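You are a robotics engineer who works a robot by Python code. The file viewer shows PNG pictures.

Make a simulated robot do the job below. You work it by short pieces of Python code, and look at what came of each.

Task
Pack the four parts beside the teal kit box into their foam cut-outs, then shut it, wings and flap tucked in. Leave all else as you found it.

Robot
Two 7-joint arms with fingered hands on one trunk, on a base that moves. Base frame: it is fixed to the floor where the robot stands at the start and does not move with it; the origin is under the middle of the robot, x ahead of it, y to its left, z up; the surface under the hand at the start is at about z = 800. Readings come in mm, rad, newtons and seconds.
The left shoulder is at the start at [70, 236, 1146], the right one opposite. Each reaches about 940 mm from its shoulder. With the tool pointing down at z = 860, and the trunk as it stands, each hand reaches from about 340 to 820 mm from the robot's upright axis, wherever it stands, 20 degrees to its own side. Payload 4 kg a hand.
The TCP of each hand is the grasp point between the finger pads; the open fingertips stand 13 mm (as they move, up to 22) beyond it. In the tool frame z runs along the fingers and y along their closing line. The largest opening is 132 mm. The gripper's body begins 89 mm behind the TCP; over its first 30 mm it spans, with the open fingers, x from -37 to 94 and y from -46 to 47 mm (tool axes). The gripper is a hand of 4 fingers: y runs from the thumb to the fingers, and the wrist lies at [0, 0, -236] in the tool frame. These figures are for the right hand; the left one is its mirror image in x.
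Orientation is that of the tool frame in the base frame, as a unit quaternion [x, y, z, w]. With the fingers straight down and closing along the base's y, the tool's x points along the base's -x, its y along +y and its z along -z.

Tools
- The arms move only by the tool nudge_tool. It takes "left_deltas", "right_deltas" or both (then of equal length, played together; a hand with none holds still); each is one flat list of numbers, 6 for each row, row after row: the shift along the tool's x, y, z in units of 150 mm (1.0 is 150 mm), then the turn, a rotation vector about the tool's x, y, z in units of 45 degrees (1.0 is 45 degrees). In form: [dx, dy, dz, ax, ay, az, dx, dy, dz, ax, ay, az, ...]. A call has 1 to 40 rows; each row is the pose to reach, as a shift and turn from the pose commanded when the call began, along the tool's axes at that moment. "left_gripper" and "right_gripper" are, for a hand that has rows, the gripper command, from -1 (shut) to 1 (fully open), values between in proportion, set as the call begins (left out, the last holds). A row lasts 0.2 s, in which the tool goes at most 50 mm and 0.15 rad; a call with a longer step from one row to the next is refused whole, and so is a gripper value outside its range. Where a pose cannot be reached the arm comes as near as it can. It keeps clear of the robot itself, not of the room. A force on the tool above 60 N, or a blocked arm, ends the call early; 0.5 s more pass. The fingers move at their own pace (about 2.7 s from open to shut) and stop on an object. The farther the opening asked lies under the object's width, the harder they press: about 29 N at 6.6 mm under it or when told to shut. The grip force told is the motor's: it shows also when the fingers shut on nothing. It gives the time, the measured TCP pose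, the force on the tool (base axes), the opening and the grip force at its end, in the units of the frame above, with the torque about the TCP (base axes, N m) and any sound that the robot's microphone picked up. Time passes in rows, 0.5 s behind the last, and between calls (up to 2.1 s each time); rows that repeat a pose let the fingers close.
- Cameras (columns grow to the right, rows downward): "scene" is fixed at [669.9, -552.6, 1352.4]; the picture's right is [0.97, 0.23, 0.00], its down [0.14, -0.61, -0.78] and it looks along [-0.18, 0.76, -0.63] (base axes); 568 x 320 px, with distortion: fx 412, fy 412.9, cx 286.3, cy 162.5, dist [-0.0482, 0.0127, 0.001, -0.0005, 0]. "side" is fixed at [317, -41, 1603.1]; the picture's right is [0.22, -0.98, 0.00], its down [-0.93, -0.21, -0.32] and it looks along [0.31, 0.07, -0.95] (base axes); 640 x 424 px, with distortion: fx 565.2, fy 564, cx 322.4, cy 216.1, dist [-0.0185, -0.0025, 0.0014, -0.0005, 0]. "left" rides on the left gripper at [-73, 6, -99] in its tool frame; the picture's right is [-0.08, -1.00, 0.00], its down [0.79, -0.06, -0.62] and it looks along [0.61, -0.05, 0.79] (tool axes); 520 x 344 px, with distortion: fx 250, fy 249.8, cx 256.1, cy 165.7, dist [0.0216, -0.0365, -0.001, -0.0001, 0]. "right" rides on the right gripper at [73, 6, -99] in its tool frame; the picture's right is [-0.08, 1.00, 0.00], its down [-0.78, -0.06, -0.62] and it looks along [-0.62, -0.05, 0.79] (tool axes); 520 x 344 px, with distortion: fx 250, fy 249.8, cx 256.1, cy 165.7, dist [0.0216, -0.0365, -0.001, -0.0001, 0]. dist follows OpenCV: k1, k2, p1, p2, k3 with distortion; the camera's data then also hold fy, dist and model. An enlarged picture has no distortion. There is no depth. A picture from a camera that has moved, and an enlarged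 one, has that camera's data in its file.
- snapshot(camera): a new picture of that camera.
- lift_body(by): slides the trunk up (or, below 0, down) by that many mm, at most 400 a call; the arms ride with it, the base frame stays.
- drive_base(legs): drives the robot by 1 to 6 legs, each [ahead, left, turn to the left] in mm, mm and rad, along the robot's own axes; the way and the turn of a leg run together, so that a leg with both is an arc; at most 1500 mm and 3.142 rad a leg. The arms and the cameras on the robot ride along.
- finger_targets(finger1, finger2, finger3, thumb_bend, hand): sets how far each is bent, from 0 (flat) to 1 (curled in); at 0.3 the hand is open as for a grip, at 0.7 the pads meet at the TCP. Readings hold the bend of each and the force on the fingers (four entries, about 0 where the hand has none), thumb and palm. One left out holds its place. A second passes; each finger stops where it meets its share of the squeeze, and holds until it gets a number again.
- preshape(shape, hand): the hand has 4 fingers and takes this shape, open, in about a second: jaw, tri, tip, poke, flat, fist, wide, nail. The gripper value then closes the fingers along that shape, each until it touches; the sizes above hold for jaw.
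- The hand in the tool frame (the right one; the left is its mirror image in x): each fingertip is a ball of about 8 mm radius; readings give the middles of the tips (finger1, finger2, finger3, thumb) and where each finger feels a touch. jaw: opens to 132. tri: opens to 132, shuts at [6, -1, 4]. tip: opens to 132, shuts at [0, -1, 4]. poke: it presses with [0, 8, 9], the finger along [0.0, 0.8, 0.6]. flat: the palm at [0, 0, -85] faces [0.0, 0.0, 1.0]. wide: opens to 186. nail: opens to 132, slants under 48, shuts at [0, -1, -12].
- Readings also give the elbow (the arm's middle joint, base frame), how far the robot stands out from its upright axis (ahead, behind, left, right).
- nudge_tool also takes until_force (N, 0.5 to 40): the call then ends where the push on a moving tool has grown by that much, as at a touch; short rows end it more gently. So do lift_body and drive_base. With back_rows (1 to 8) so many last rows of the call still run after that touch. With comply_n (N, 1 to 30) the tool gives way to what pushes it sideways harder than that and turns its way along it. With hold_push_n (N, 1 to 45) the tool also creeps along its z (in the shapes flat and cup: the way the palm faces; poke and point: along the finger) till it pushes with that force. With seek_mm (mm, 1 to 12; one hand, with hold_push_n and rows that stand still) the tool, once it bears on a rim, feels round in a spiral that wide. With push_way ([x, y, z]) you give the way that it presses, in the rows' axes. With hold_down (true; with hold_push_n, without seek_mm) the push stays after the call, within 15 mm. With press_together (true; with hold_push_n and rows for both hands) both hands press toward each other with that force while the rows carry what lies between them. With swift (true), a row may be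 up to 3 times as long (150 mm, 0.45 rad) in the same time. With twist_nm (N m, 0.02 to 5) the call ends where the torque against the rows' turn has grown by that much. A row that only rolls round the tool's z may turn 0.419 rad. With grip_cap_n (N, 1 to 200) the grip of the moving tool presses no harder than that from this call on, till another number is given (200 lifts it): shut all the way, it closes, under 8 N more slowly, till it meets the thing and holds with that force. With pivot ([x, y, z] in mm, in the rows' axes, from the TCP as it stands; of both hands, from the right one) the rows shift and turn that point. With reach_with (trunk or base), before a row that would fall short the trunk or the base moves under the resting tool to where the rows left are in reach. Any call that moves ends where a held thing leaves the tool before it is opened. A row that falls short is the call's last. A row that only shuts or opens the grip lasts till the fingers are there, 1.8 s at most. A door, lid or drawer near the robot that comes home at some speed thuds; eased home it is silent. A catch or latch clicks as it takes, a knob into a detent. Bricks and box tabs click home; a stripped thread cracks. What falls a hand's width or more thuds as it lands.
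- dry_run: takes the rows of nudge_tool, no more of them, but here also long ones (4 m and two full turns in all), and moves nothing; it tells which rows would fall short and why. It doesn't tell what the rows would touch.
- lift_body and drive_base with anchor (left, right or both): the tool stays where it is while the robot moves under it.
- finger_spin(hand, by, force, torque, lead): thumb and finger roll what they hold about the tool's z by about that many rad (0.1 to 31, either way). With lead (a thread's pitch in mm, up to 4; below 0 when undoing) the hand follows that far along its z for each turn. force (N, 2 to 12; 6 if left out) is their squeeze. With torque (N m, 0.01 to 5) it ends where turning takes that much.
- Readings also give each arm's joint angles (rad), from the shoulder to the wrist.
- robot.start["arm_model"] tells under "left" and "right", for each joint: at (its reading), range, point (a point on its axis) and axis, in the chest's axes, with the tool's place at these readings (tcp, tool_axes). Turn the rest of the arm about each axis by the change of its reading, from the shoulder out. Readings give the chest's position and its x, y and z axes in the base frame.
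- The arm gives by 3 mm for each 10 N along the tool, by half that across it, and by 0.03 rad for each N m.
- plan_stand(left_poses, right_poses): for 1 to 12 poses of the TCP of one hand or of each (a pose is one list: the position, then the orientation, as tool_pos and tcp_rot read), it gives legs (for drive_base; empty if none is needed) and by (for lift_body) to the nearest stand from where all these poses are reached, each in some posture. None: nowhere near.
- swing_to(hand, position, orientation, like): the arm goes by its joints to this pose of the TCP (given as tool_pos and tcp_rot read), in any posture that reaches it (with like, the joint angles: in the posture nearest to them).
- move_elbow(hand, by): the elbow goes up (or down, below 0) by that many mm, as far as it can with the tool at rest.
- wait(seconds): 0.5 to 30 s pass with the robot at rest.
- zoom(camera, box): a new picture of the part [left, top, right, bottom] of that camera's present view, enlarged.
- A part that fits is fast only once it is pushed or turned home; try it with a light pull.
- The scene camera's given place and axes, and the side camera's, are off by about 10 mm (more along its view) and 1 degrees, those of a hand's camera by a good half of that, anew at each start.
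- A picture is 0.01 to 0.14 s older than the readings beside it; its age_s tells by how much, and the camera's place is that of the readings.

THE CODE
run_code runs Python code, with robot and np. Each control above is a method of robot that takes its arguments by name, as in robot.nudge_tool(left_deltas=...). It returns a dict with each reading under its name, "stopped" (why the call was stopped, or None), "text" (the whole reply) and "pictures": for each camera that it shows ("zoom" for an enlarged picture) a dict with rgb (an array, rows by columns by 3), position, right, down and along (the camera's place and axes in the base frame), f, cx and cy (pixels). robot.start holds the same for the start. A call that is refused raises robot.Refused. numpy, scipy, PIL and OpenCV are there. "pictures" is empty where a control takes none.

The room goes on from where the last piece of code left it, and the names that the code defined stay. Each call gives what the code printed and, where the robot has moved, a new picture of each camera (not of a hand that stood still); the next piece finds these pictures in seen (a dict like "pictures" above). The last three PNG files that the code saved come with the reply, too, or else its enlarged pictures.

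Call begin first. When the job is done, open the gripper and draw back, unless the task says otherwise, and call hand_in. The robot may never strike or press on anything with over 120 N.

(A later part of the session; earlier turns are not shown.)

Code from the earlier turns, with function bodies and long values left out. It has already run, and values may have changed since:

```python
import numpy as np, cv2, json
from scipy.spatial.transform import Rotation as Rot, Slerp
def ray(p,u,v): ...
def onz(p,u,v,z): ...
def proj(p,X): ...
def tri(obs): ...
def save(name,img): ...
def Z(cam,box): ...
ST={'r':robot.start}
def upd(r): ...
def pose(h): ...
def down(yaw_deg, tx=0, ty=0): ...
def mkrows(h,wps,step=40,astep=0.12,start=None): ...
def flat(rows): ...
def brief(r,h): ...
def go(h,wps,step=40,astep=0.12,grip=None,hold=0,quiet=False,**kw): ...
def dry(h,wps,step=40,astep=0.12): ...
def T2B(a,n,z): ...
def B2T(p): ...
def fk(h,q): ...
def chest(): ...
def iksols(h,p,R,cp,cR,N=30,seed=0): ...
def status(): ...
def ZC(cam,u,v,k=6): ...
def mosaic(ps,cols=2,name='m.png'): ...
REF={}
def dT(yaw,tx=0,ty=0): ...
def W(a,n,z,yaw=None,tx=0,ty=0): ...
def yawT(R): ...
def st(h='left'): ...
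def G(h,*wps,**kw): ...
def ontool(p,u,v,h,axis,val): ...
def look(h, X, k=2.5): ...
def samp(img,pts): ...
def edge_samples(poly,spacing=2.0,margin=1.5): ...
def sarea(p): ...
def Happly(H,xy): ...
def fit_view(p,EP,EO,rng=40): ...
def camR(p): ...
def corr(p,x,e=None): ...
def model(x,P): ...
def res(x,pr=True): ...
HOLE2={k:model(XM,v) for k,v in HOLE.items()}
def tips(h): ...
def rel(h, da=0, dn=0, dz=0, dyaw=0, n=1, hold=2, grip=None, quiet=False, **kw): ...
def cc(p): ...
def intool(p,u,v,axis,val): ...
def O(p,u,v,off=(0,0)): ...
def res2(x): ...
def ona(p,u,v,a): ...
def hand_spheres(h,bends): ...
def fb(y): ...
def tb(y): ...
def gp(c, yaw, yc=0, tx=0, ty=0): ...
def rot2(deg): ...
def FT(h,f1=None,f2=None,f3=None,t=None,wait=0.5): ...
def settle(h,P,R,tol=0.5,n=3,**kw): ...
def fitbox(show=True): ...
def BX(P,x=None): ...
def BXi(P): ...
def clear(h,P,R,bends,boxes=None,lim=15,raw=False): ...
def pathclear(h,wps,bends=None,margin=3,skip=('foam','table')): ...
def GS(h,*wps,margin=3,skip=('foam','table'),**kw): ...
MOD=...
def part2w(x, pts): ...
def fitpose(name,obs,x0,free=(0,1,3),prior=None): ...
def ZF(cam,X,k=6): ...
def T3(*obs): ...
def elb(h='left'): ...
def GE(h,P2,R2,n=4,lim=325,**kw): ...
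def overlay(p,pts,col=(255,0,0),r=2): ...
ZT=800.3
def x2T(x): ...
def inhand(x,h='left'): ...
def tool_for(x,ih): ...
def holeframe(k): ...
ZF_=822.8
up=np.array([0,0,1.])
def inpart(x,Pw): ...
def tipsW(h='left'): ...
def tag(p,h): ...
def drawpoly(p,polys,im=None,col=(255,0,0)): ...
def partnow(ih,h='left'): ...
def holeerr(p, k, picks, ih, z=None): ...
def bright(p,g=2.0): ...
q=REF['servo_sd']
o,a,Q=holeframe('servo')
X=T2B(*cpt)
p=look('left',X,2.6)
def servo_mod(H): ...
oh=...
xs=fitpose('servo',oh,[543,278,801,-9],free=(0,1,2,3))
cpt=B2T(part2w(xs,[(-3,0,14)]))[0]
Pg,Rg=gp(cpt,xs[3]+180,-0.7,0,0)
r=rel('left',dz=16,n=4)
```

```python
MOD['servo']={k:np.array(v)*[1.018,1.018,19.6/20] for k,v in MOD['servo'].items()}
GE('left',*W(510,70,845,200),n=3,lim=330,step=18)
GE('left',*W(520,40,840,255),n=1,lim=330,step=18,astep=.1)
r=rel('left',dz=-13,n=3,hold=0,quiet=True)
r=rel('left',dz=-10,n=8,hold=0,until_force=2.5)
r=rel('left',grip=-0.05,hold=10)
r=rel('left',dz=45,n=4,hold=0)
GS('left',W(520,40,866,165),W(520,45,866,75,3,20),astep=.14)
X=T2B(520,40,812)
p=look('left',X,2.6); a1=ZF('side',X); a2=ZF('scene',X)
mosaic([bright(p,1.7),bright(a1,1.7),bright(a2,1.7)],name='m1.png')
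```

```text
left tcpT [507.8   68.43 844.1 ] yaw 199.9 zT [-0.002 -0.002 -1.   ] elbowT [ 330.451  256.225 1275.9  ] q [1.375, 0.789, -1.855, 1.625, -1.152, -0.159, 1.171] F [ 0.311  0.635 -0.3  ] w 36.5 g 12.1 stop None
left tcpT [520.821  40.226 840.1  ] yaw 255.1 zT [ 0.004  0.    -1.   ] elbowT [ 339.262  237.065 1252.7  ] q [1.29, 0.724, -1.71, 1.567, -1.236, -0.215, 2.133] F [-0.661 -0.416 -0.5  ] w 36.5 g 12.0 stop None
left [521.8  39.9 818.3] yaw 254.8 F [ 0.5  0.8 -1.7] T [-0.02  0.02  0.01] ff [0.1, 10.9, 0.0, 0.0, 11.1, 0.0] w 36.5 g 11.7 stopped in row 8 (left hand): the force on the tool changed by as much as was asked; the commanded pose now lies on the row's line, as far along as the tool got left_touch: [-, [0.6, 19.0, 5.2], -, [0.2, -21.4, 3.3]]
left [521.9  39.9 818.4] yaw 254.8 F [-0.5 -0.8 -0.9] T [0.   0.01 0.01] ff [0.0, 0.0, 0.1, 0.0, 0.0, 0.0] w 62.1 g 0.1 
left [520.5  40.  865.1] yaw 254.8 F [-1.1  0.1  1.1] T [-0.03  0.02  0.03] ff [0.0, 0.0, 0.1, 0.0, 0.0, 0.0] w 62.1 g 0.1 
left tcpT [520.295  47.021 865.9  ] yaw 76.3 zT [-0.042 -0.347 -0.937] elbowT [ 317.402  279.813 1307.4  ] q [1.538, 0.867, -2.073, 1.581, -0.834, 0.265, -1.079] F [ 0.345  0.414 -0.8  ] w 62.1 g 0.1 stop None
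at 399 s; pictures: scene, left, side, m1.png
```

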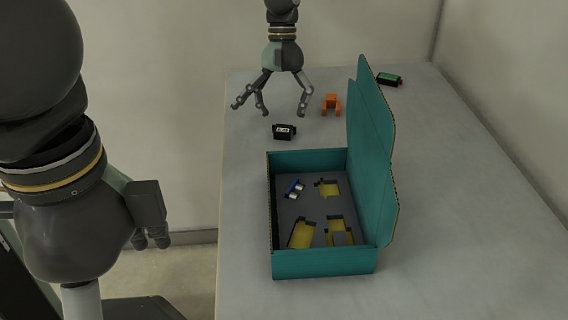

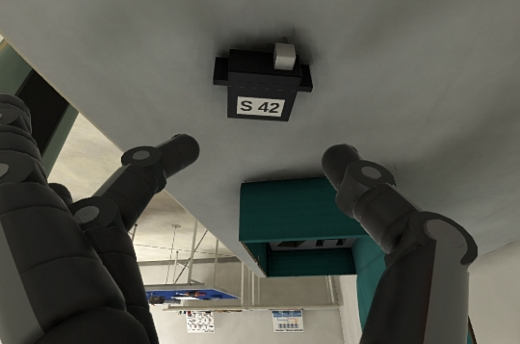

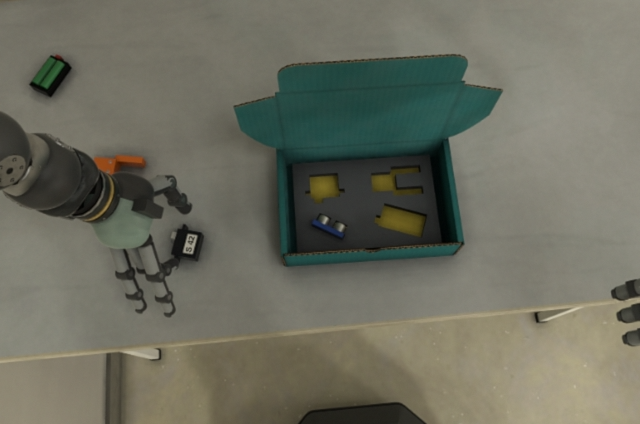

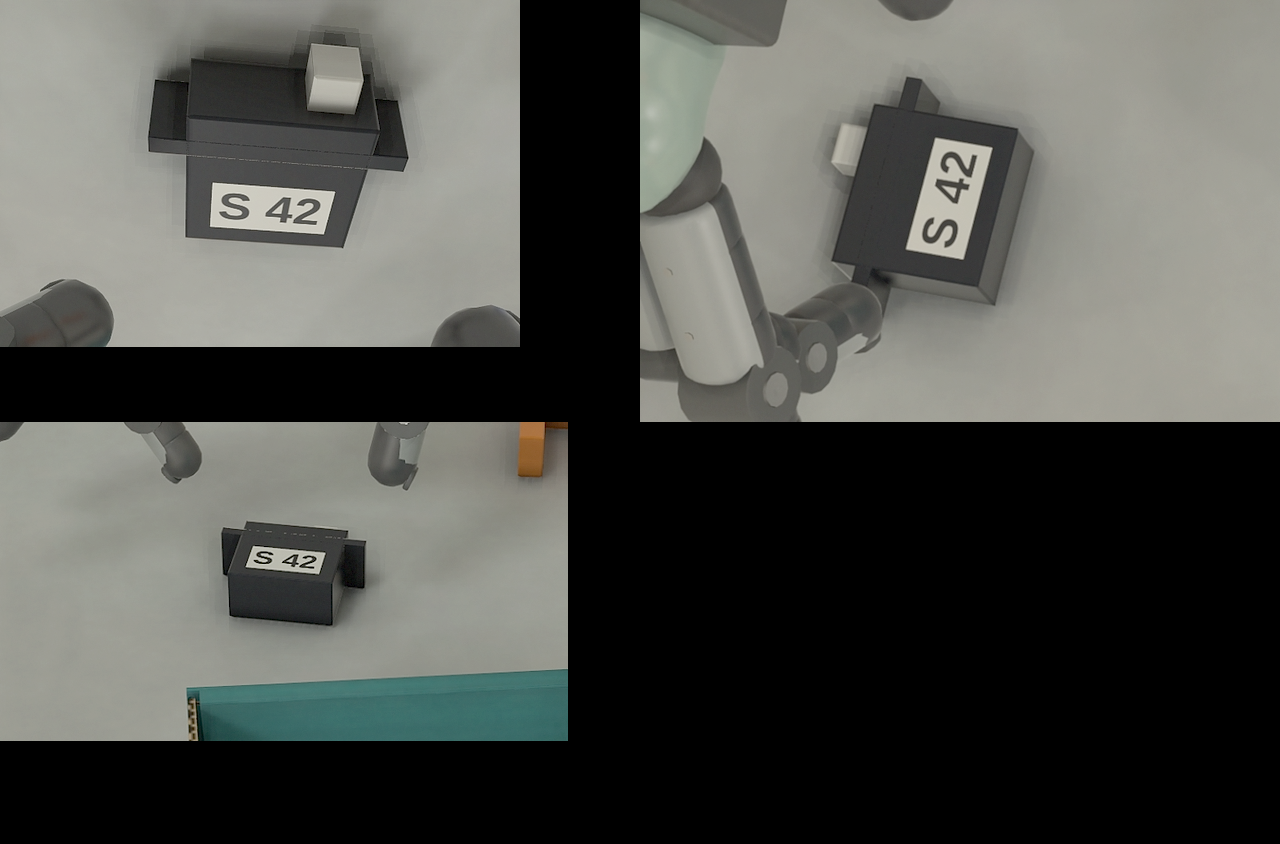

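```python
oh=[(p,'pp',188,115),(p,'pm',379,129),(p,'mp',186,237),(p,'mm',344,247),(p,'pp_b',191,58),(p,'l1',326,234),(p,'l2',210,226),(p,'l3',335,190),(p,'l4',212,183)]
os_=[(a1,k,u-640,v) for k,u,v in [('pm',875,104),('mm',1017,128),('mp',978,285),('pp',833,260),('mm_b',1034,151),('mp_b',996,305)]]
oc=[(a2,k,u,v-422) for k,u,v in [('pp',246,523),('pm',348,531),('mp',229,573),('mm',332,582),('mp_b',230,615),('mm_b',332,624)]]
x0=[520,42,801,75]
fitpose('servo',oh,x0,free=(0,1,2,3)); xs=fitpose('servo',os_+oc,x0,free=(0,1,2,3))
cpt=B2T(part2w(xs,[(-3.5,0,14.5)]))[0]; print(cpt)
r=FT('left',0,.585,0,.475,wait=2)
Pg,Rg=gp(cpt,xs[3],-10,0,20)
GS('left',(Pg+[0,0,25],Rg),step=10)
r=GS('left',(Pg,Rg),step=5,hold=2,until_force=3); print(tips('left'))
X=T2B(*cpt)
p=look('left',X,2.4); a1=ZF('side',X); a2=ZF('scene',X)
mosaic([bright(p,1.7),overlay(dict(a1,rgb=bright(a1,1.7)),tipsW()[[1,3]]),overlay(dict(a2,rgb=bright(a2,1.7)),tipsW()[[1,3]])],name='m1.png')
```

```text
pose [521.97  45.96 802.35  74.77   0.     0.  ] res [0.3  0.24 0.43 0.23 0.06 0.48 0.11 0.32 0.46]
pose [522.34  46.21 801.72  74.69   0.     0.  ] res [0.62 0.42 0.33 0.43 0.24 0.02 0.91 0.59 0.67 0.47 0.47 0.66]
[521.418  42.833 816.223]
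bend [0.0, 0.58, 0.0, 0.48] tips [[-23.4, 103.5, -13.4], [0.8, 28.1, 4.7], [22.6, 103.0, -13.0], [0.3, -47.0, 2.6]] ff [0.1, 0.0, 0.1, 0.1, 0.0, 0.0] touch None F [ 0.4 -0.4  0.4]
left tcpT [513.536  45.958 844.8  ] yaw 74.6 zT [-0.088 -0.327 -0.941] elbowT [ 324.607  268.008 1296.5  ] q [1.503, 0.82, -2.089, 1.531, -0.84, 0.283, -1.101] F [ 0.604 -0.407  0.3  ] w 137.9 g 0.1 stop None
left tcpT [511.392  45.183 821.   ] yaw 74.6 zT [-0.085 -0.328 -0.941] elbowT [ 330.14   259.797 1286.9  ] q [1.447, 0.789, -2.105, 1.473, -0.787, 0.281, -1.121] F [ 0.98   0.102 -0.1  ] w 137.9 g 0.1 stop None
[[418.639  98.276 825.165]
 [483.698  50.379 816.708]
 [407.517  56.306 840.371]
 [556.406  31.577 818.89 ]]
at 405 s; pictures: scene, left, side, m1.png
```

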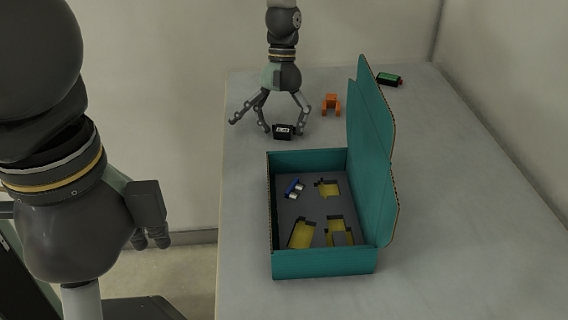

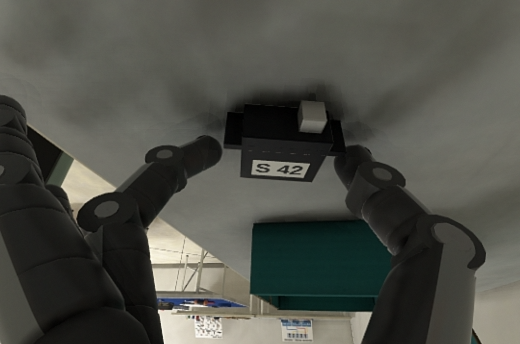

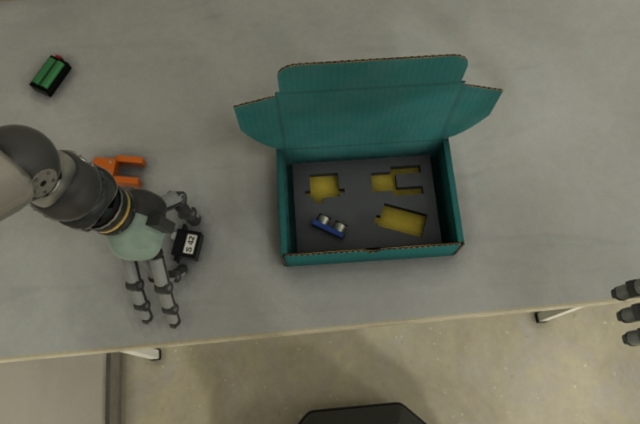

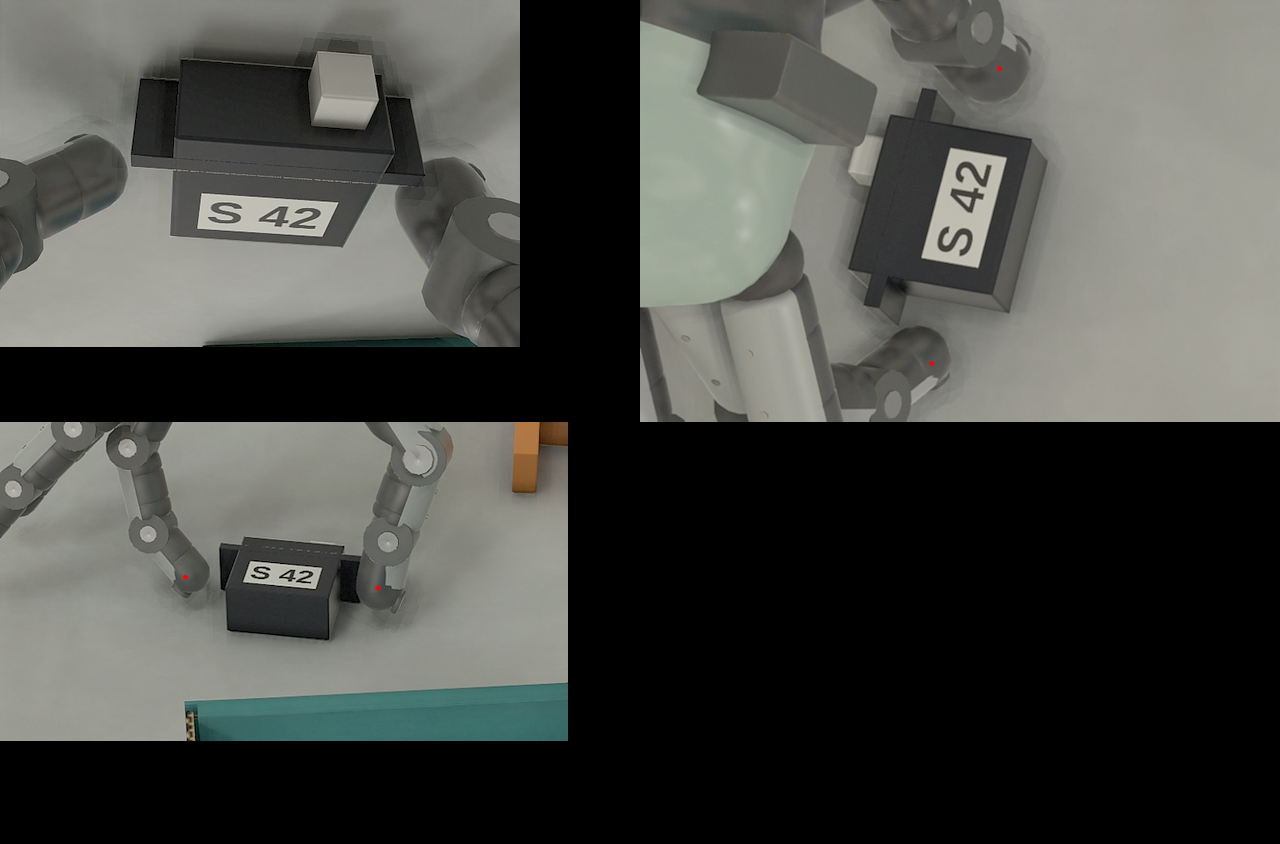

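```python
oh=[(p,'pp',177,138),(p,'pm',393,153),(p,'mp',170,236),(p,'mm',343,247),(p,'pp_b',181,59),(p,'l1',323,238),(p,'l2',197,229),(p,'l3',338,203),(p,'l4',200,194)]
xb=fitpose('servo',oh,xs,free=(0,1,2,3)); tp=inpart(xb,tipsW()[[1,3]]); print(tp)
e=np.array([-3,0,14.8])-tp.mean(0); e[1]=0; d=B2T(x2T(xb)[1].apply(e)); print(d)
r=rel('left',*d,hold=2)
P,R=pose('left'); yc=R.inv().apply(part2w(xb,[(0,0,14)])[0]-P)[1]; 
yc=ST['r']['left_fingertips'][1][1]-tp[0,1]; print('yc',yc)
for df,dt in ((2,2),(0,0),(-2,-1.5),(-4,-2.5),(-6,-3)):
    r=FT('left',f2=fb(yc+28+df),t=tb(yc-28-dt),wait=0.7)
    if min(r['left_finger forces'][1],r['left_finger forces'][4])>7: break
p=look('left',X,2.4); a1=ZF('side',X); a2=ZF('scene',X)
mosaic([bright(p,1.7),bright(a1,1.7),bright(a2,1.7)],name='m1.png')
```

```text
pose [522.07  43.86 803.22  74.18   0.     0.  ] res [0.32 0.24 0.45 0.46 0.21 0.44 0.13 0.32 0.4 ]
[[ -4.189  38.694  13.484]
 [ -2.452 -36.385  15.666]]
[0.087 0.308 0.225]
left [511.5  45.2 821.2] yaw 74.6 F [-0.6 -0.4  0.4] T [ 0.01  0.01 -0.02] ff [0.0, 0.0, 0.0, 0.1, 0.0, 0.0] w 137.9 g 0.1 
yc -10.593971071354098
bend [0.0, 0.63, 0.0, 0.51] tips [[-23.4, 103.5, -13.4], [-0.1, 20.3, 5.2], [22.6, 103.0, -13.0], [-0.1, -40.6, 2.5]] ff [0.1, 0.0, 0.1, 0.0, 0.0, 0.0] touch None F [-0.7  0.5 -0.2]
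bend [0.0, 0.64, 0.0, 0.52] tips [[-23.4, 103.5, -13.4], [0.3, 17.7, 5.9], [22.6, 103.0, -13.0], [0.3, -40.2, 3.9]] ff [0.0, 0.3, 0.0, 0.1, 0.2, 0.0] touch None F [ 0.9 -1.   0.5]
bend [0.0, 0.65, 0.0, 0.54] tips [[-23.4, 103.5, -13.4], [0.1, 16.6, 4.8], [22.6, 103.0, -13.0], [0.8, -36.4, 3.6]] ff [0.0, 3.0, 0.0, 0.1, 3.2, 0.0] touch [None, [0.1, 10.8, 4.8], None, [0.1, -29.8, 2.4]] F [-0.8 -0.7  0.2]
bend [0.0, 0.64, 0.0, 0.54] tips [[-23.4, 103.5, -13.4], [0.3, 16.8, 6.5], [22.6, 103.0, -13.0], [0.1, -36.6, 3.7]] ff [0.0, 4.4, 0.1, 0.0, 4.9, 0.0] touch [None, [0.5, 10.7, 5.9], None, [-0.7, -28.9, 3.2]] F [0.3 0.6 1.1]
bend [0.0, 0.65, 0.0, 0.53] tips [[-23.4, 103.5, -13.4], [0.0, 15.9, 5.7], [22.6, 103.0, -13.0], [-0.4, -37.3, 4.1]] ff [0.1, 5.0, 0.0, 0.1, 5.4, 0.0] touch [None, [-0.3, 10.0, 5.7], None, [-0.2, -30.0, 3.3]] F [1.  0.7 0.3]
at 414 s; pictures: scene, left, side, m1.png
```

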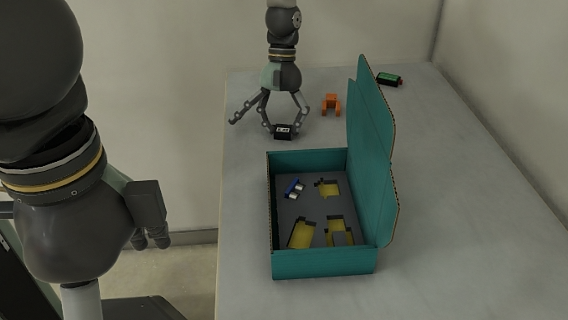

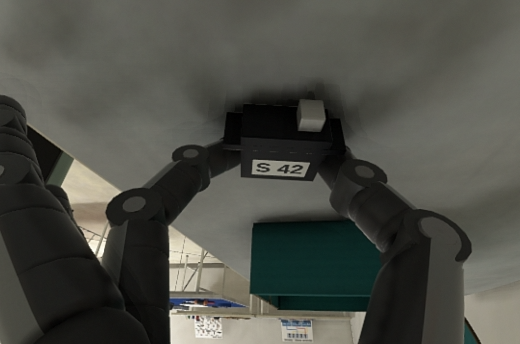

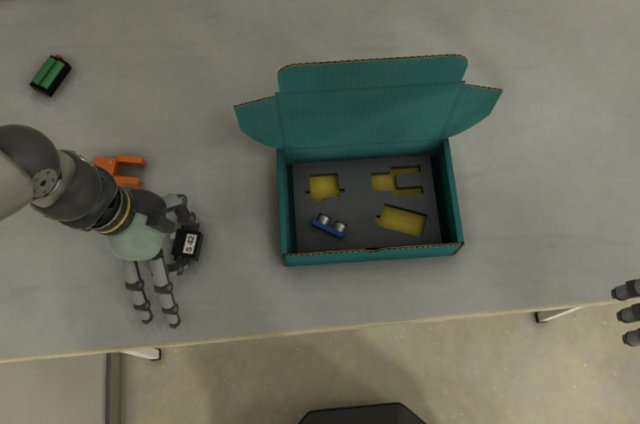

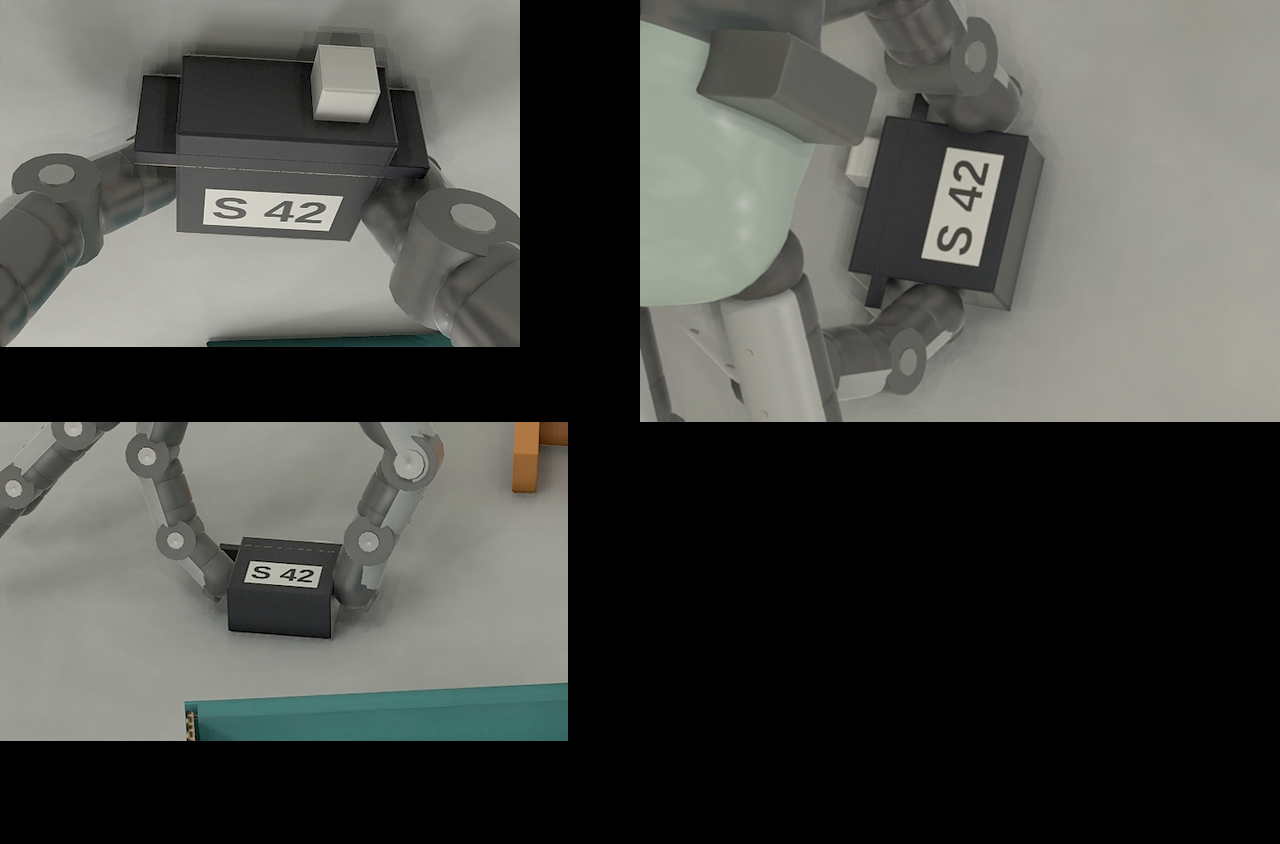

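```python
r=FT('left',f2=fb(yc+28-8),t=tb(yc-28+4.5),wait=1)
p0=look('left',X,2.4); P0,R0_=pose('left')
r=rel('left',dz=16,n=5)
P,R=pose('left')
GE('left',T2B(530,40,842),Rot.from_euler('z',104,degrees=True)*R,n=2,lim=335,astep=.09); print(ST['r']['left_finger forces'])
P,R=pose('left'); X=P+R.apply(R0_.inv().apply(T2B(*cpt)-P0))
p=look('left',X,2.4); a1=ZF('side',X); a2=ZF('scene',X)
mosaic([bright(p,1.7),bright(a1,1.7),bright(a2,1.7),bright(p0,1.7)],name='m1.png')
```

```text
bend [0.0, 0.61, 0.0, 0.57] tips [[-23.4, 103.5, -13.4], [0.4, 20.6, 8.2], [22.6, 103.0, -13.0], [0.5, -31.7, 3.0]] ff [0.1, 5.4, 0.1, 0.0, 5.8, 0.1] touch [None, [0.5, 17.2, 8.5], None, [-0.2, -23.4, 3.5]] F [-0.   0.5  2. ]
left [513.1  46.6 836.8] yaw 74.6 F [-0.6  0.1 -0.6] T [-0.01 -0.02  0.01] ff [0.0, 5.2, 0.1, 0.1, 5.1, 0.0] w 121.5 g 5.2  left_touch: [-, [-0.6, 16.9, 7.3], -, [-0.3, -23.2, 3.5]]
left tcpT [530.215  40.013 841.3  ] yaw 178.5 zT [ 0.338 -0.    -0.941] elbowT [ 303.645  275.66  1250.6  ] q [1.272, 0.873, -1.81, 1.845, -0.918, -0.579, 0.801] F [ 0.247  0.761 -0.6  ] w 121.5 g 5.6 stop None
[0.0, 5.3, 0.0, 0.0, 5.2, 0.0]
at 423 s; pictures: scene, left, side, m1.png
```

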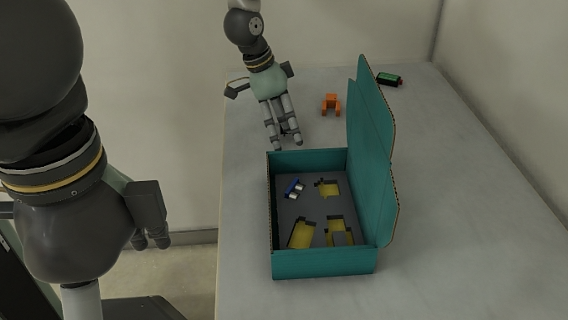

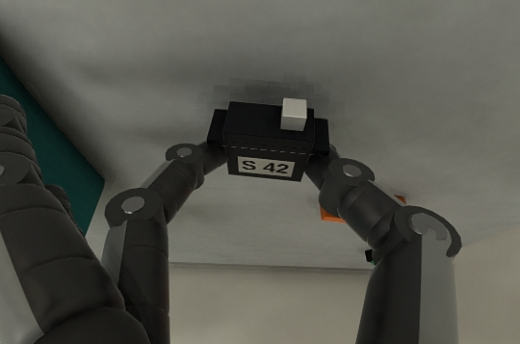

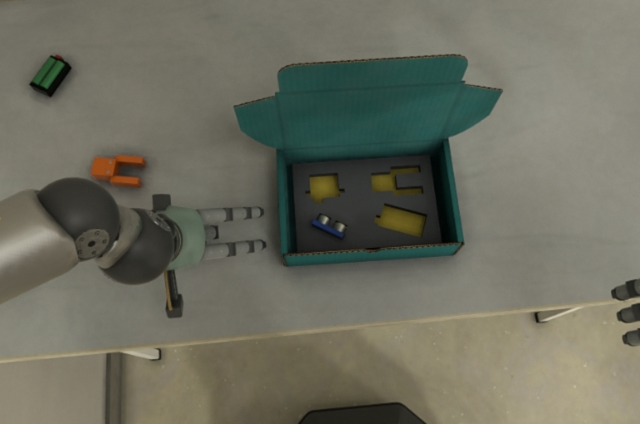

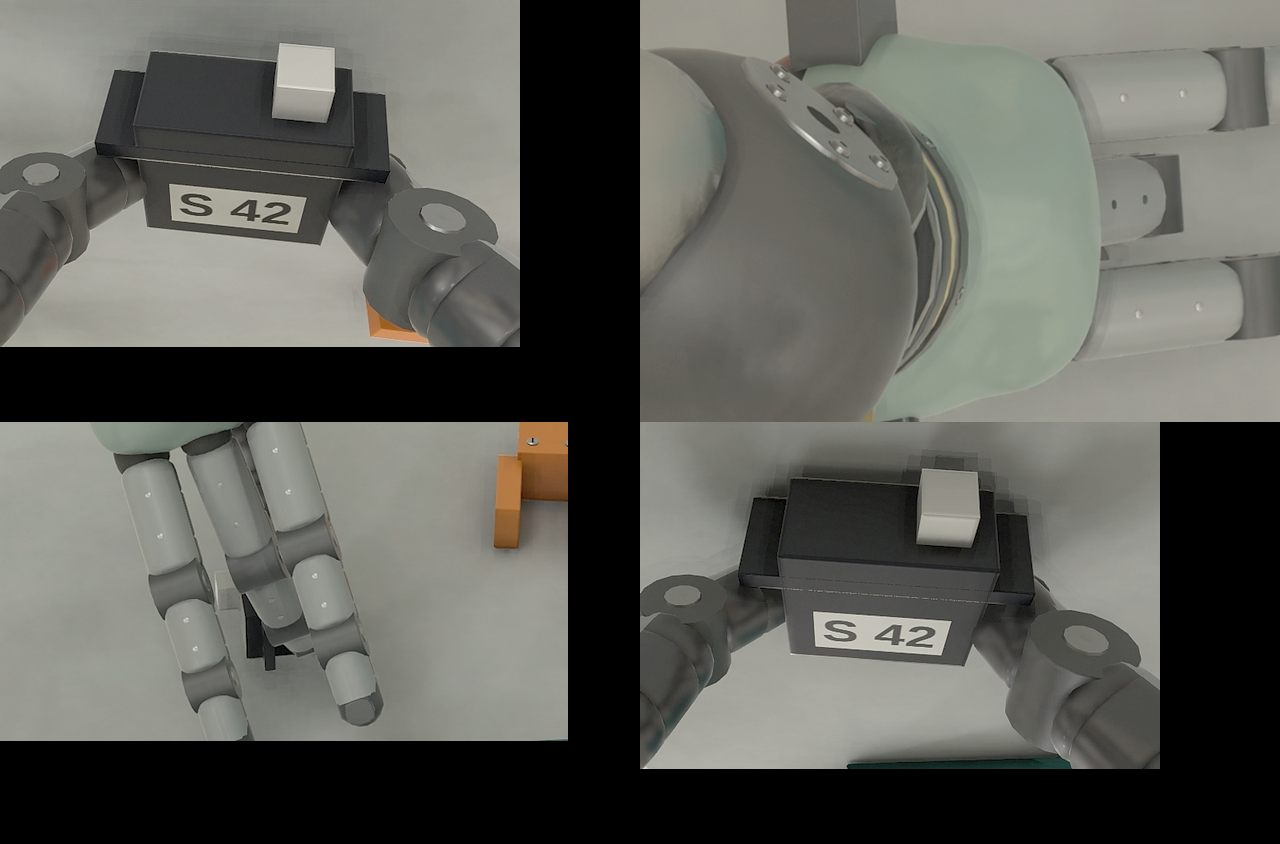

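```python
r=rel('left',dn=15,dz=-12,n=3,hold=0,quiet=True)
r=rel('left',dz=-11,n=10,hold=0,until_force=2.5)
r=FT('left',f2=.56,t=.5,wait=1.5)
r=rel('left',dz=1,dn=-6,n=2,hold=1)
P,R=pose('left'); X=P+R.apply([0,-10,5])
p=look('left',X,2.4); save('m1.png',cv2.resize(bright(p,1.7),None,fx=2,fy=2,interpolation=cv2.INTER_CUBIC))
```

```text
left [530.6  54.2 822.4] yaw 178.5 F [0.4 0.3 0.4] T [-0.   -0.01  0.  ] ff [0.0, 5.4, 0.0, 0.0, 5.6, 0.0] w 121.5 g 5.4 stopped in row 10 (left hand): the force on the tool changed by as much as was asked; the commanded pose now lies on the row's line, as far along as the tool got left_touch: [-, [-0.1, 17.1, 7.6], -, [0.5, -23.7, 4.2]]
bend [0.0, 0.56, 0.0, 0.5] tips [[-23.4, 103.5, -13.4], [0.0, 32.0, 5.0], [22.6, 103.0, -13.0], [1.1, -43.1, 3.3]] ff [0.0, 0.0, 0.0, 0.1, 0.0, 0.0] touch None F [-0.1  0.1  0. ]
left [531.6  47.3 822.7] yaw 178.3 F [ 0.3  0.1 -0.1] T [-0.03 -0.02  0.03] ff [0.1, 0.0, 0.1, 0.0, 0.0, 0.0] w 133.4 g 0.1
at 429 s; pictures: scene, left, side, m1.png
```

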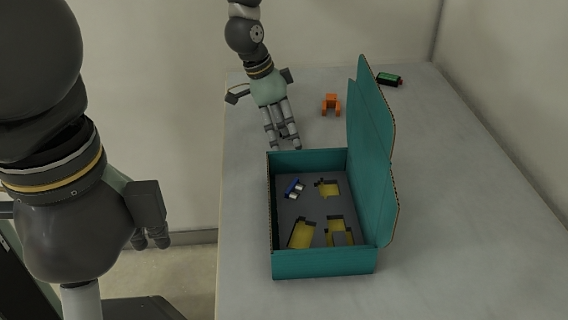

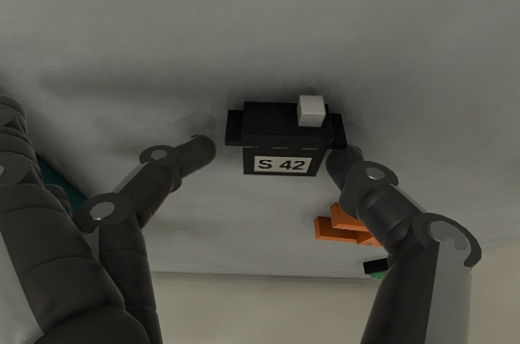

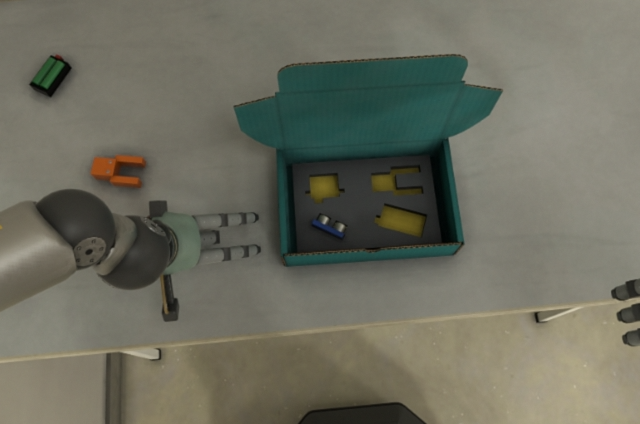

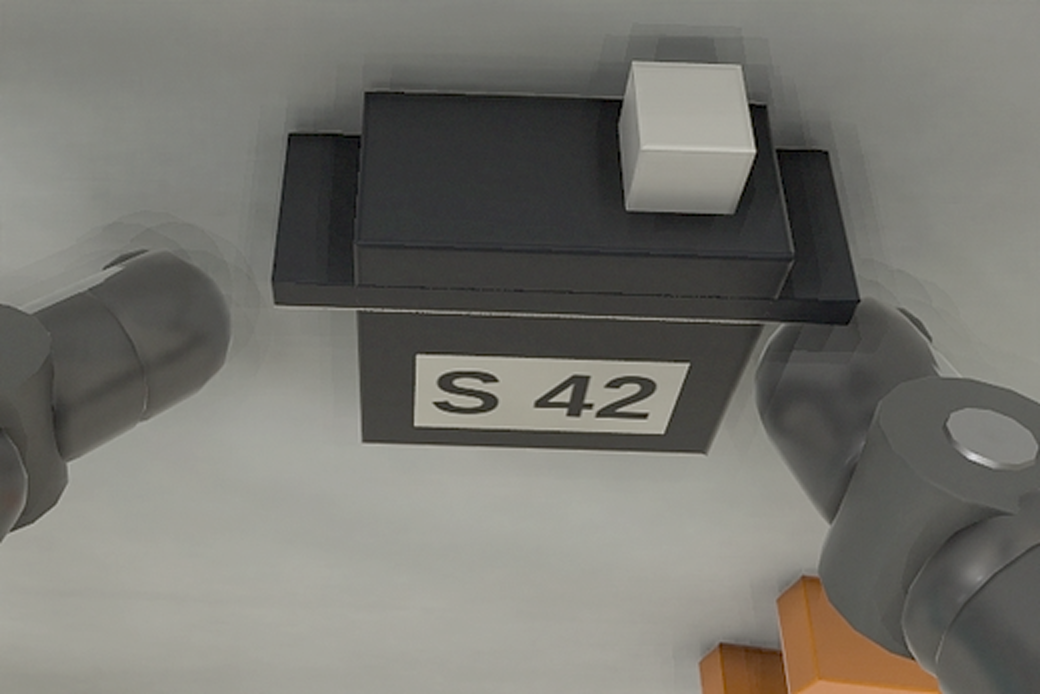

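```python
oh=[(p,k,u/2,v/2) for k,u,v in [('pp',356,240),('pm',794,260),('mp',362,441),('mm',707,454),('pp_b',365,92),('pm_b',766,104),('l1',666,434),('l2',414,425),('l3',690,362),('l4',416,354)]]
xb=fitpose('servo',oh,[530,60,802,179],free=(0,1,2,3)); tp=inpart(xb,tipsW()[[1,3]]); print(tp)
yc0=ST['r']['left_fingertips'][1][1]-tp[0,1]
e=np.array([-3,0,14.8])-tp.mean(0); e[1]=0; d=B2T(x2T(xb)[1].apply(e)); dy=xb[3]-yawT(pose('left')[1]); print(d,yc0,dy)
r=rel('left',*d,dyaw=dy,hold=2)
yc=yc0
for df,dt in ((3,2),(0,0),(-2,-1.5),(-4.5,-2)):
    r=FT('left',f2=fb(yc+28+df),t=tb(yc-28-dt),wait=0.7)
    if min(r['left_finger forces'][1],r['left_finger forces'][4])>4.3: break
p0=look('left',X,2.4); P0,R0_=pose('left')
r=rel('left',dz=16,n=5); r=upd(robot.wait(seconds=2))
P,R=pose('left'); X=P+R.apply([0,-10,5])
p=look('left',X,2.4); save('m1.png',cv2.resize(bright(p,1.7),None,fx=2,fy=2,interpolation=cv2.INTER_CUBIC))
```

```text
pose [529.79  58.91 802.36 180.98   0.     0.  ] res [0.24 0.26 0.53 0.31 0.16 0.06 0.31 0.08 0.24 0.29]
[[ -1.862  43.609  15.325]
 [ -5.806 -31.367  18.015]]
[-0.834 -0.014 -1.87 ] -11.60860838822748 2.659173616655636
left [530.1  47.1 821.6] yaw 181.5 F [0.3 0.1 0. ] T [-0.    0.03 -0.02] ff [0.0, 0.0, 0.0, 0.0, 0.1, 0.1] w 133.4 g 0.1 
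bend [0.0, 0.63, 0.0, 0.5] tips [[-23.4, 103.5, -13.4], [-0.1, 20.3, 5.6], [22.6, 103.0, -13.0], [1.1, -43.1, 3.3]] ff [0.0, 0.0, 0.0, 0.1, 0.2, 0.0] touch None F [-1.   0.1  0.5]
bend [0.0, 0.64, 0.0, 0.51] tips [[-23.4, 103.5, -13.4], [-0.6, 17.9, 4.9], [22.6, 103.0, -13.0], [0.2, -40.1, 3.2]] ff [0.1, 0.1, 0.0, 0.1, 0.3, 0.0] touch None F [0.8 0.1 0.7]
bend [0.0, 0.65, 0.0, 0.52] tips [[-23.4, 103.5, -13.4], [0.1, 14.9, 5.0], [22.6, 103.0, -13.0], [-0.8, -39.2, 3.4]] ff [0.1, 2.6, 0.0, 0.0, 3.0, 0.1] touch [None, [-0.3, 8.7, 4.9], None, [0.1, -30.9, 2.3]] F [ 0.1  0.4 -0.9]
bend [0.0, 0.65, 0.0, 0.53] tips [[-23.4, 103.5, -13.4], [0.1, 15.3, 7.5], [22.6, 103.0, -13.0], [0.0, -37.9, 3.2]] ff [0.0, 4.5, 0.0, 0.0, 4.6, 0.0] touch [None, [0.4, 10.2, 5.8], None, [-0.7, -30.7, 2.4]] F [-0.9  0.3  1.3]
left [529.6  49.1 838. ] yaw 181.3 F [-0.3  0.1 -1.5] T [ 0.03 -0.04 -0.03] ff [0.1, 4.4, 0.0, 0.1, 4.4, 0.0] w 129.0 g 4.2  left_touch: [-, [-0.5, 10.3, 6.0], -, [-0.5, -30.2, 2.7]]
at 440 s; pictures: scene, left, side, m1.png
```

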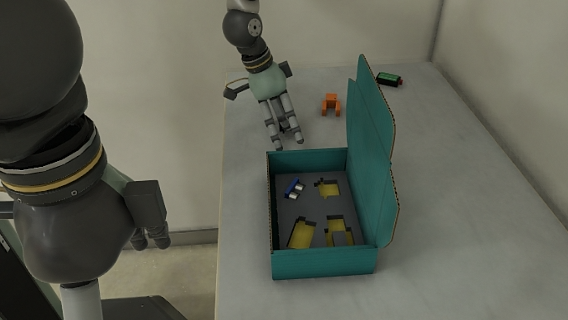

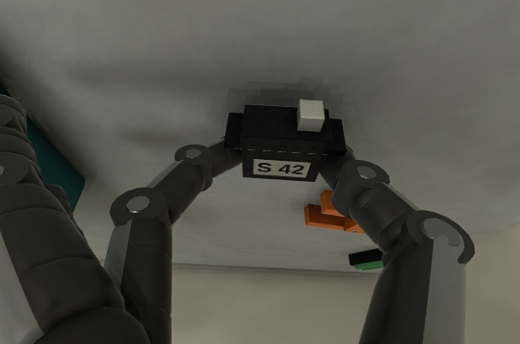

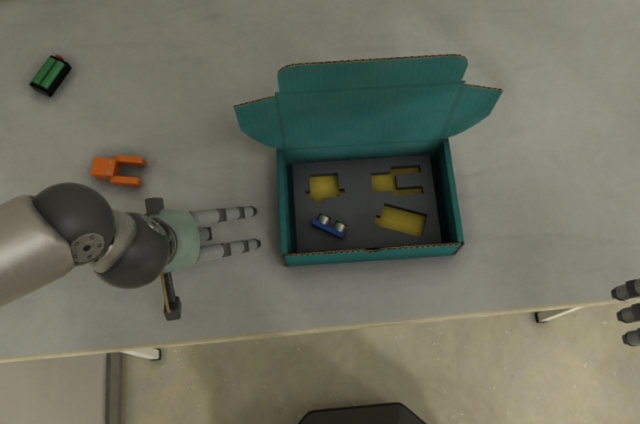

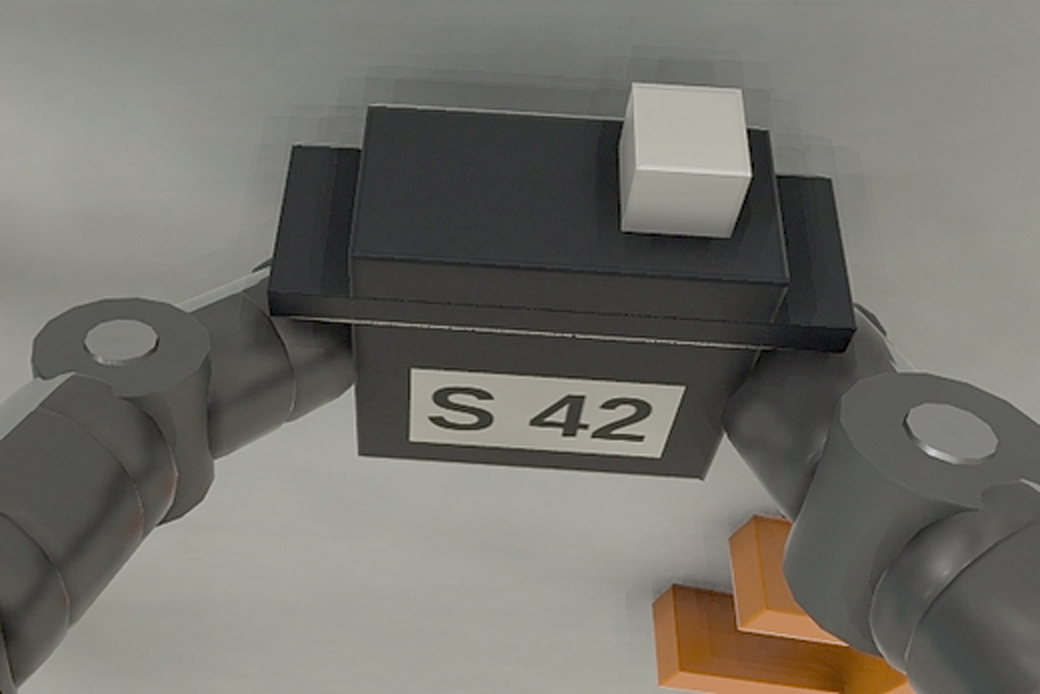

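```python
oh=[(p,k,u/2,v/2) for k,u,v in [('pp',351,256),('pm',789,283),('mp',358,455),('mm',703,479),('pp_b',369,104),('pm_b',769,129),('l1',662,459),('l2',409,441),('l3',686,386),('l4',411,368)]]
xs=fitpose('servo',oh,[530,60,818,181],free=range(6)); IH=inhand(xs); print(IH[0], inpart(xs,tipsW()[[1,3]]))
o,a,Q=holeframe('servo')
for dz in (60,30,7,-2,-4):
    Pt,Rt=tool_for([o[0],o[1],ZF_+dz,a,0,0],IH); print(dz,B2T(Pt),B2T(Rt.apply([0,0,1])),clear('left',Pt,Rt,ST['r']['left_bend'],lim=12))
```

```text
pose [528.23  60.95 819.46 184.16  -2.08   0.73] res [0.14 0.16 0.37 0.25 0.12 0.12 0.43 0.24 0.21 0.21]
[ -7.487 -11.699  16.942] [[ -2.827  26.265  12.644]
 [ -3.809 -26.543  14.572]]
60 [ 592.818 -172.285  901.643] [ 0.329 -0.055 -0.943] [('lid/bracket', 11.6)]
30 [ 592.818 -172.285  871.643] [ 0.329 -0.055 -0.943] [('lid/bracket', 11.6)]
7 [ 592.818 -172.285  848.643] [ 0.329 -0.055 -0.943] [('left/th', 9.1), ('lid/bracket', 11.6), ('foam/thtip', 10.4)]
-2 [ 592.818 -172.285  839.643] [ 0.329 -0.055 -0.943] [('left/th', 5.0), ('lid/bracket', 11.6), ('foam/f2tip', 4.2), ('foam/thtip', 1.4)]
-4 [ 592.818 -172.285  837.643] [ 0.329 -0.055 -0.943] [('left/th', 4.0), ('lid/bracket', 11.6), ('foam/f2tip', 2.2), ('foam/thtip', -0.6)]
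at 440 s; pictures: none, as the robot has not moved
```

```python
Pt,Rt=tool_for([o[0],o[1],ZF_+7,a,0,0],IH); P,R=pose('left')
r=GS('left',(P+up*(898-P[2]),Rt),step=7); assert not r['stopped']
r=GS('left',(Pt+up*(898-Pt[2]),Rt),step=10); assert not r['stopped']
r=GS('left',(Pt,Rt),step=6,until_force=3,hold=1)
print(ST['r']['left_finger forces'])
X=T2B(o[0]-12,o[1],828)
p=look('left',X,2.2); a1=ZF('side',X); a2=ZF('scene',X)
save('m1.png',cv2.resize(bright(p,1.7),None,fx=2,fy=2,interpolation=cv2.INTER_CUBIC))
mosaic([drawpoly(p,[BX(HOLE2['servo'])],bright(p,1.7)),bright(a1,1.7),bright(a2,1.7)],name='m2.png')
```

```text
left tcpT [530.281  47.983 896.8  ] yaw 176.1 zT [ 0.33  -0.047 -0.943] elbowT [ 288.434  296.48  1280.4  ] q [1.353, 0.967, -1.744, 1.946, -1.021, -0.482, 0.799] F [-0.568 -0.131 -1.   ] w 129.0 g 4.8 stop None
left tcpT [ 591.38  -173.014  900.6  ] yaw 175.7 zT [ 0.326 -0.061 -0.944] elbowT [ 400.373  110.275 1262.3  ] q [1.368, 0.321, -1.702, 1.531, -1.169, -0.469, 1.072] F [ 1.203 -0.181 -0.1  ] w 128.9 g 4.1 stop None
left tcpT [ 594.91  -171.533  848.3  ] yaw 176.1 zT [ 0.332 -0.049 -0.942] elbowT [ 398.797  101.219 1236.4  ] q [1.3, 0.29, -1.768, 1.436, -1.047, -0.501, 0.998] F [ 0.602 -0.09  -0.4  ] w 128.9 g 4.1 stop None
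[0.0, 4.3, 0.1, 0.1, 4.2, 0.1]
at 450 s; pictures: scene, left, side, m1.png, m2.png
```

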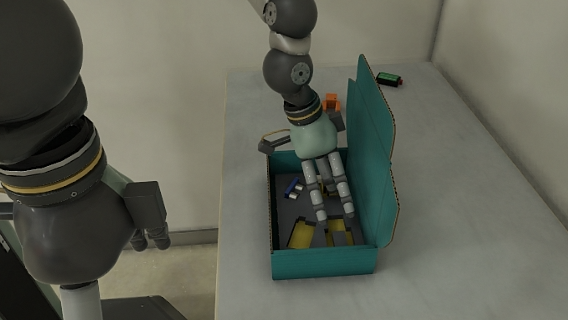

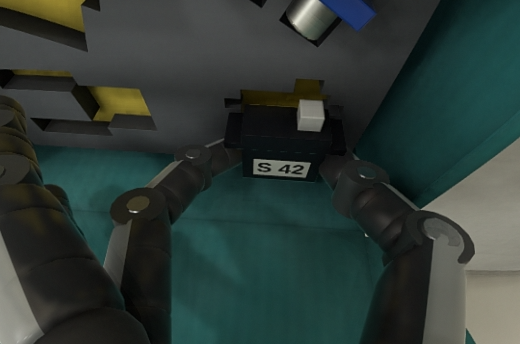

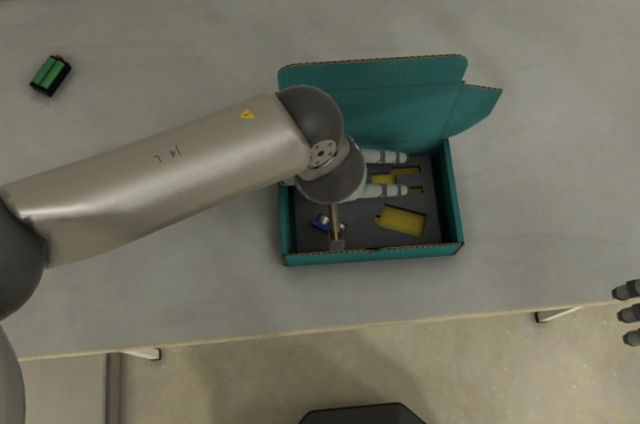

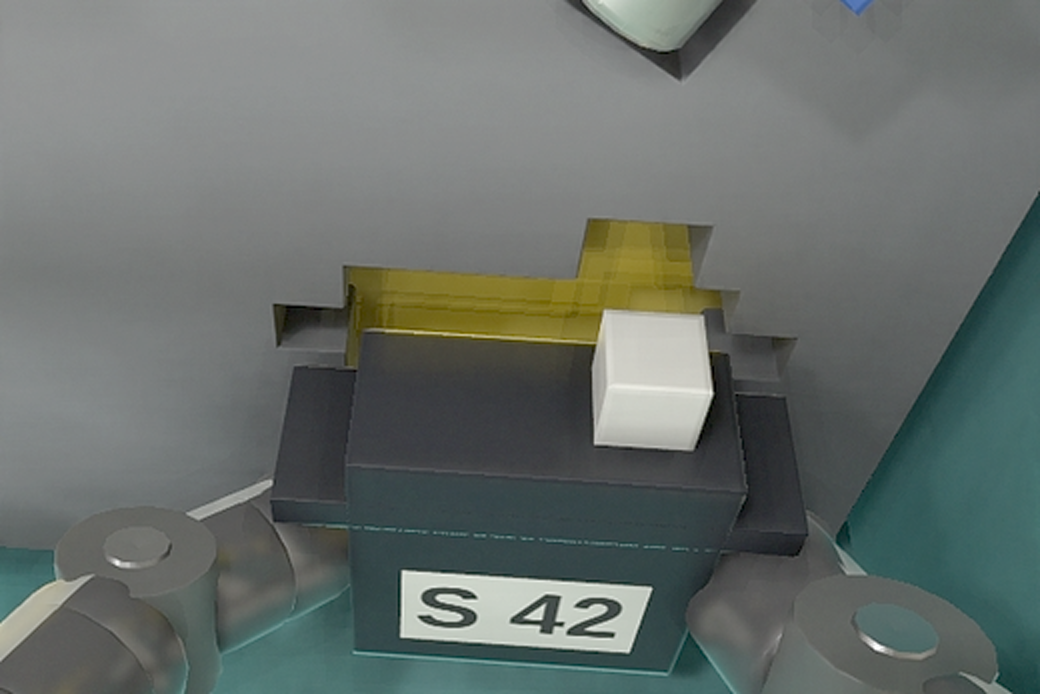

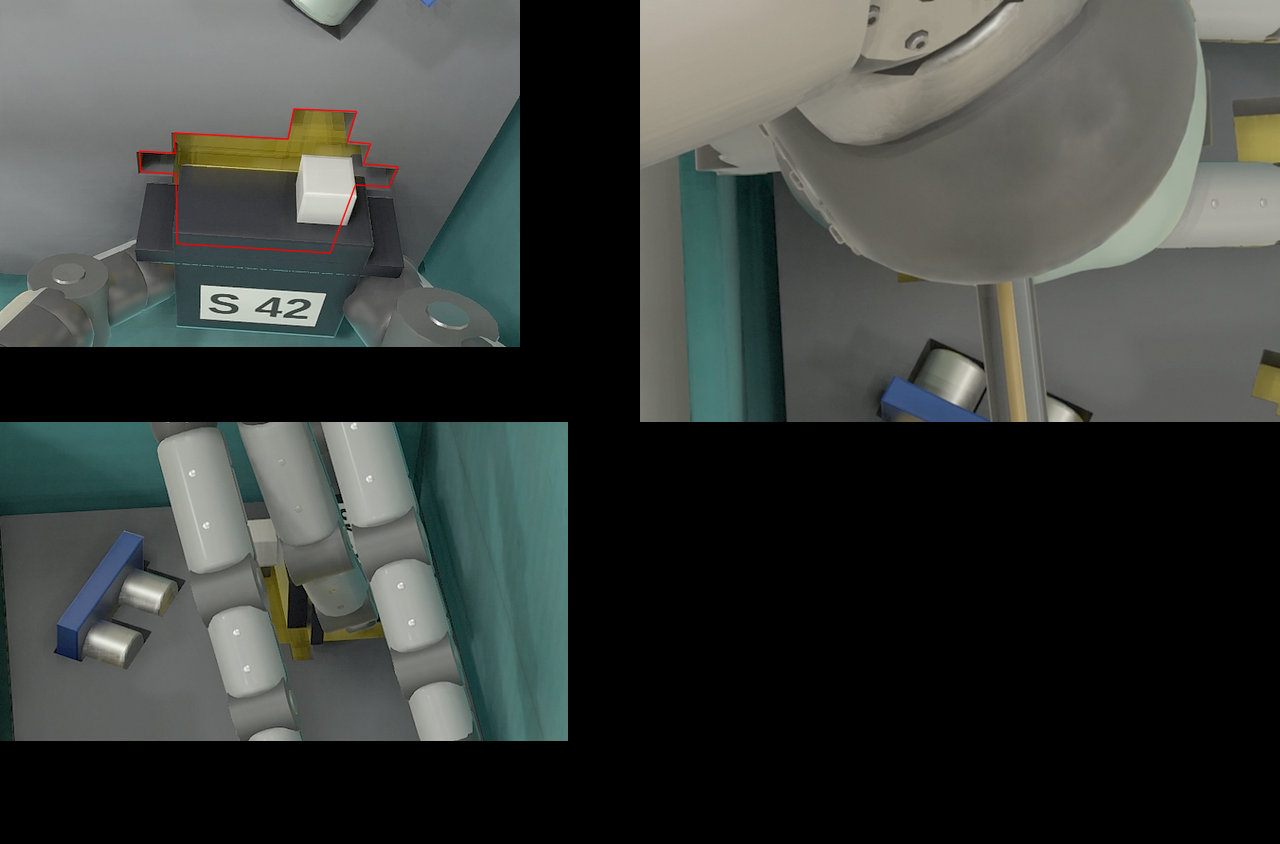

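```python
oh=[(p,k,u/2,v/2) for k,u,v in [('pp',348,463),('pm',746,492),('mp',353,653),('mm',669,675),('pp_b',364,329),('pm_b',728,353),('l1',630,654),('l2',400,637),('l3',653,586),('l4',401,570)]]
xs=fitpose('servo',oh,[590,-160,830,179],free=range(6)); IH=inhand(xs); print(IH[0])
pk=[(i,u/2,v/2) for i,u,v in [(6,343,265),(4,273,303),(3,276,347),(8,587,218),(9,713,225),(11,740,290),(13,798,337),(7,576,279)]]
d,dy,z=holeerr(p,'servo',pk,IH)
def boxedges(x,name,lo,hi):
    c=np.array([[a_,b_,c_] for a_ in (lo[0],hi[0]) for b_ in (lo[1],hi[1]) for c_ in (lo[2],hi[2])]); Wp=part2w(x,c)
    return [Wp[[0,2,6,4]],Wp[[1,3,7,5]],Wp[[0,1]],Wp[[2,3]],Wp[[4,5]],Wp[[6,7]]]
z2=ZF('scene',T2B(583,-185,826),12)
im=drawpoly(z2,[BX(HOLE2['servo'])],bright(z2,2)); im=drawpoly(z2,boxedges(xs,'',(7.9,-28,0),(12,28,19.6)),im,(0,255,0))
mosaic([bright(z2,2),im],name='m1.png')
```

```text
pose [ 594.83 -160.3   829.35  178.82   -0.47    1.31] res [0.25 0.13 0.18 0.21 0.11 0.1  0.24 0.11 0.14 0.27]
[ -7.031 -11.729  17.267]
hole [ 592.5 -161.3] 178.6 nominal [ 592.2 -161.1] 178.8 scale 1.018 | part [ 594.8 -160.3  829.4] [178.8  -0.5   1.3] | move [-2.3 -1. ] yaw -0.2
at 450 s; pictures: m1.png
```

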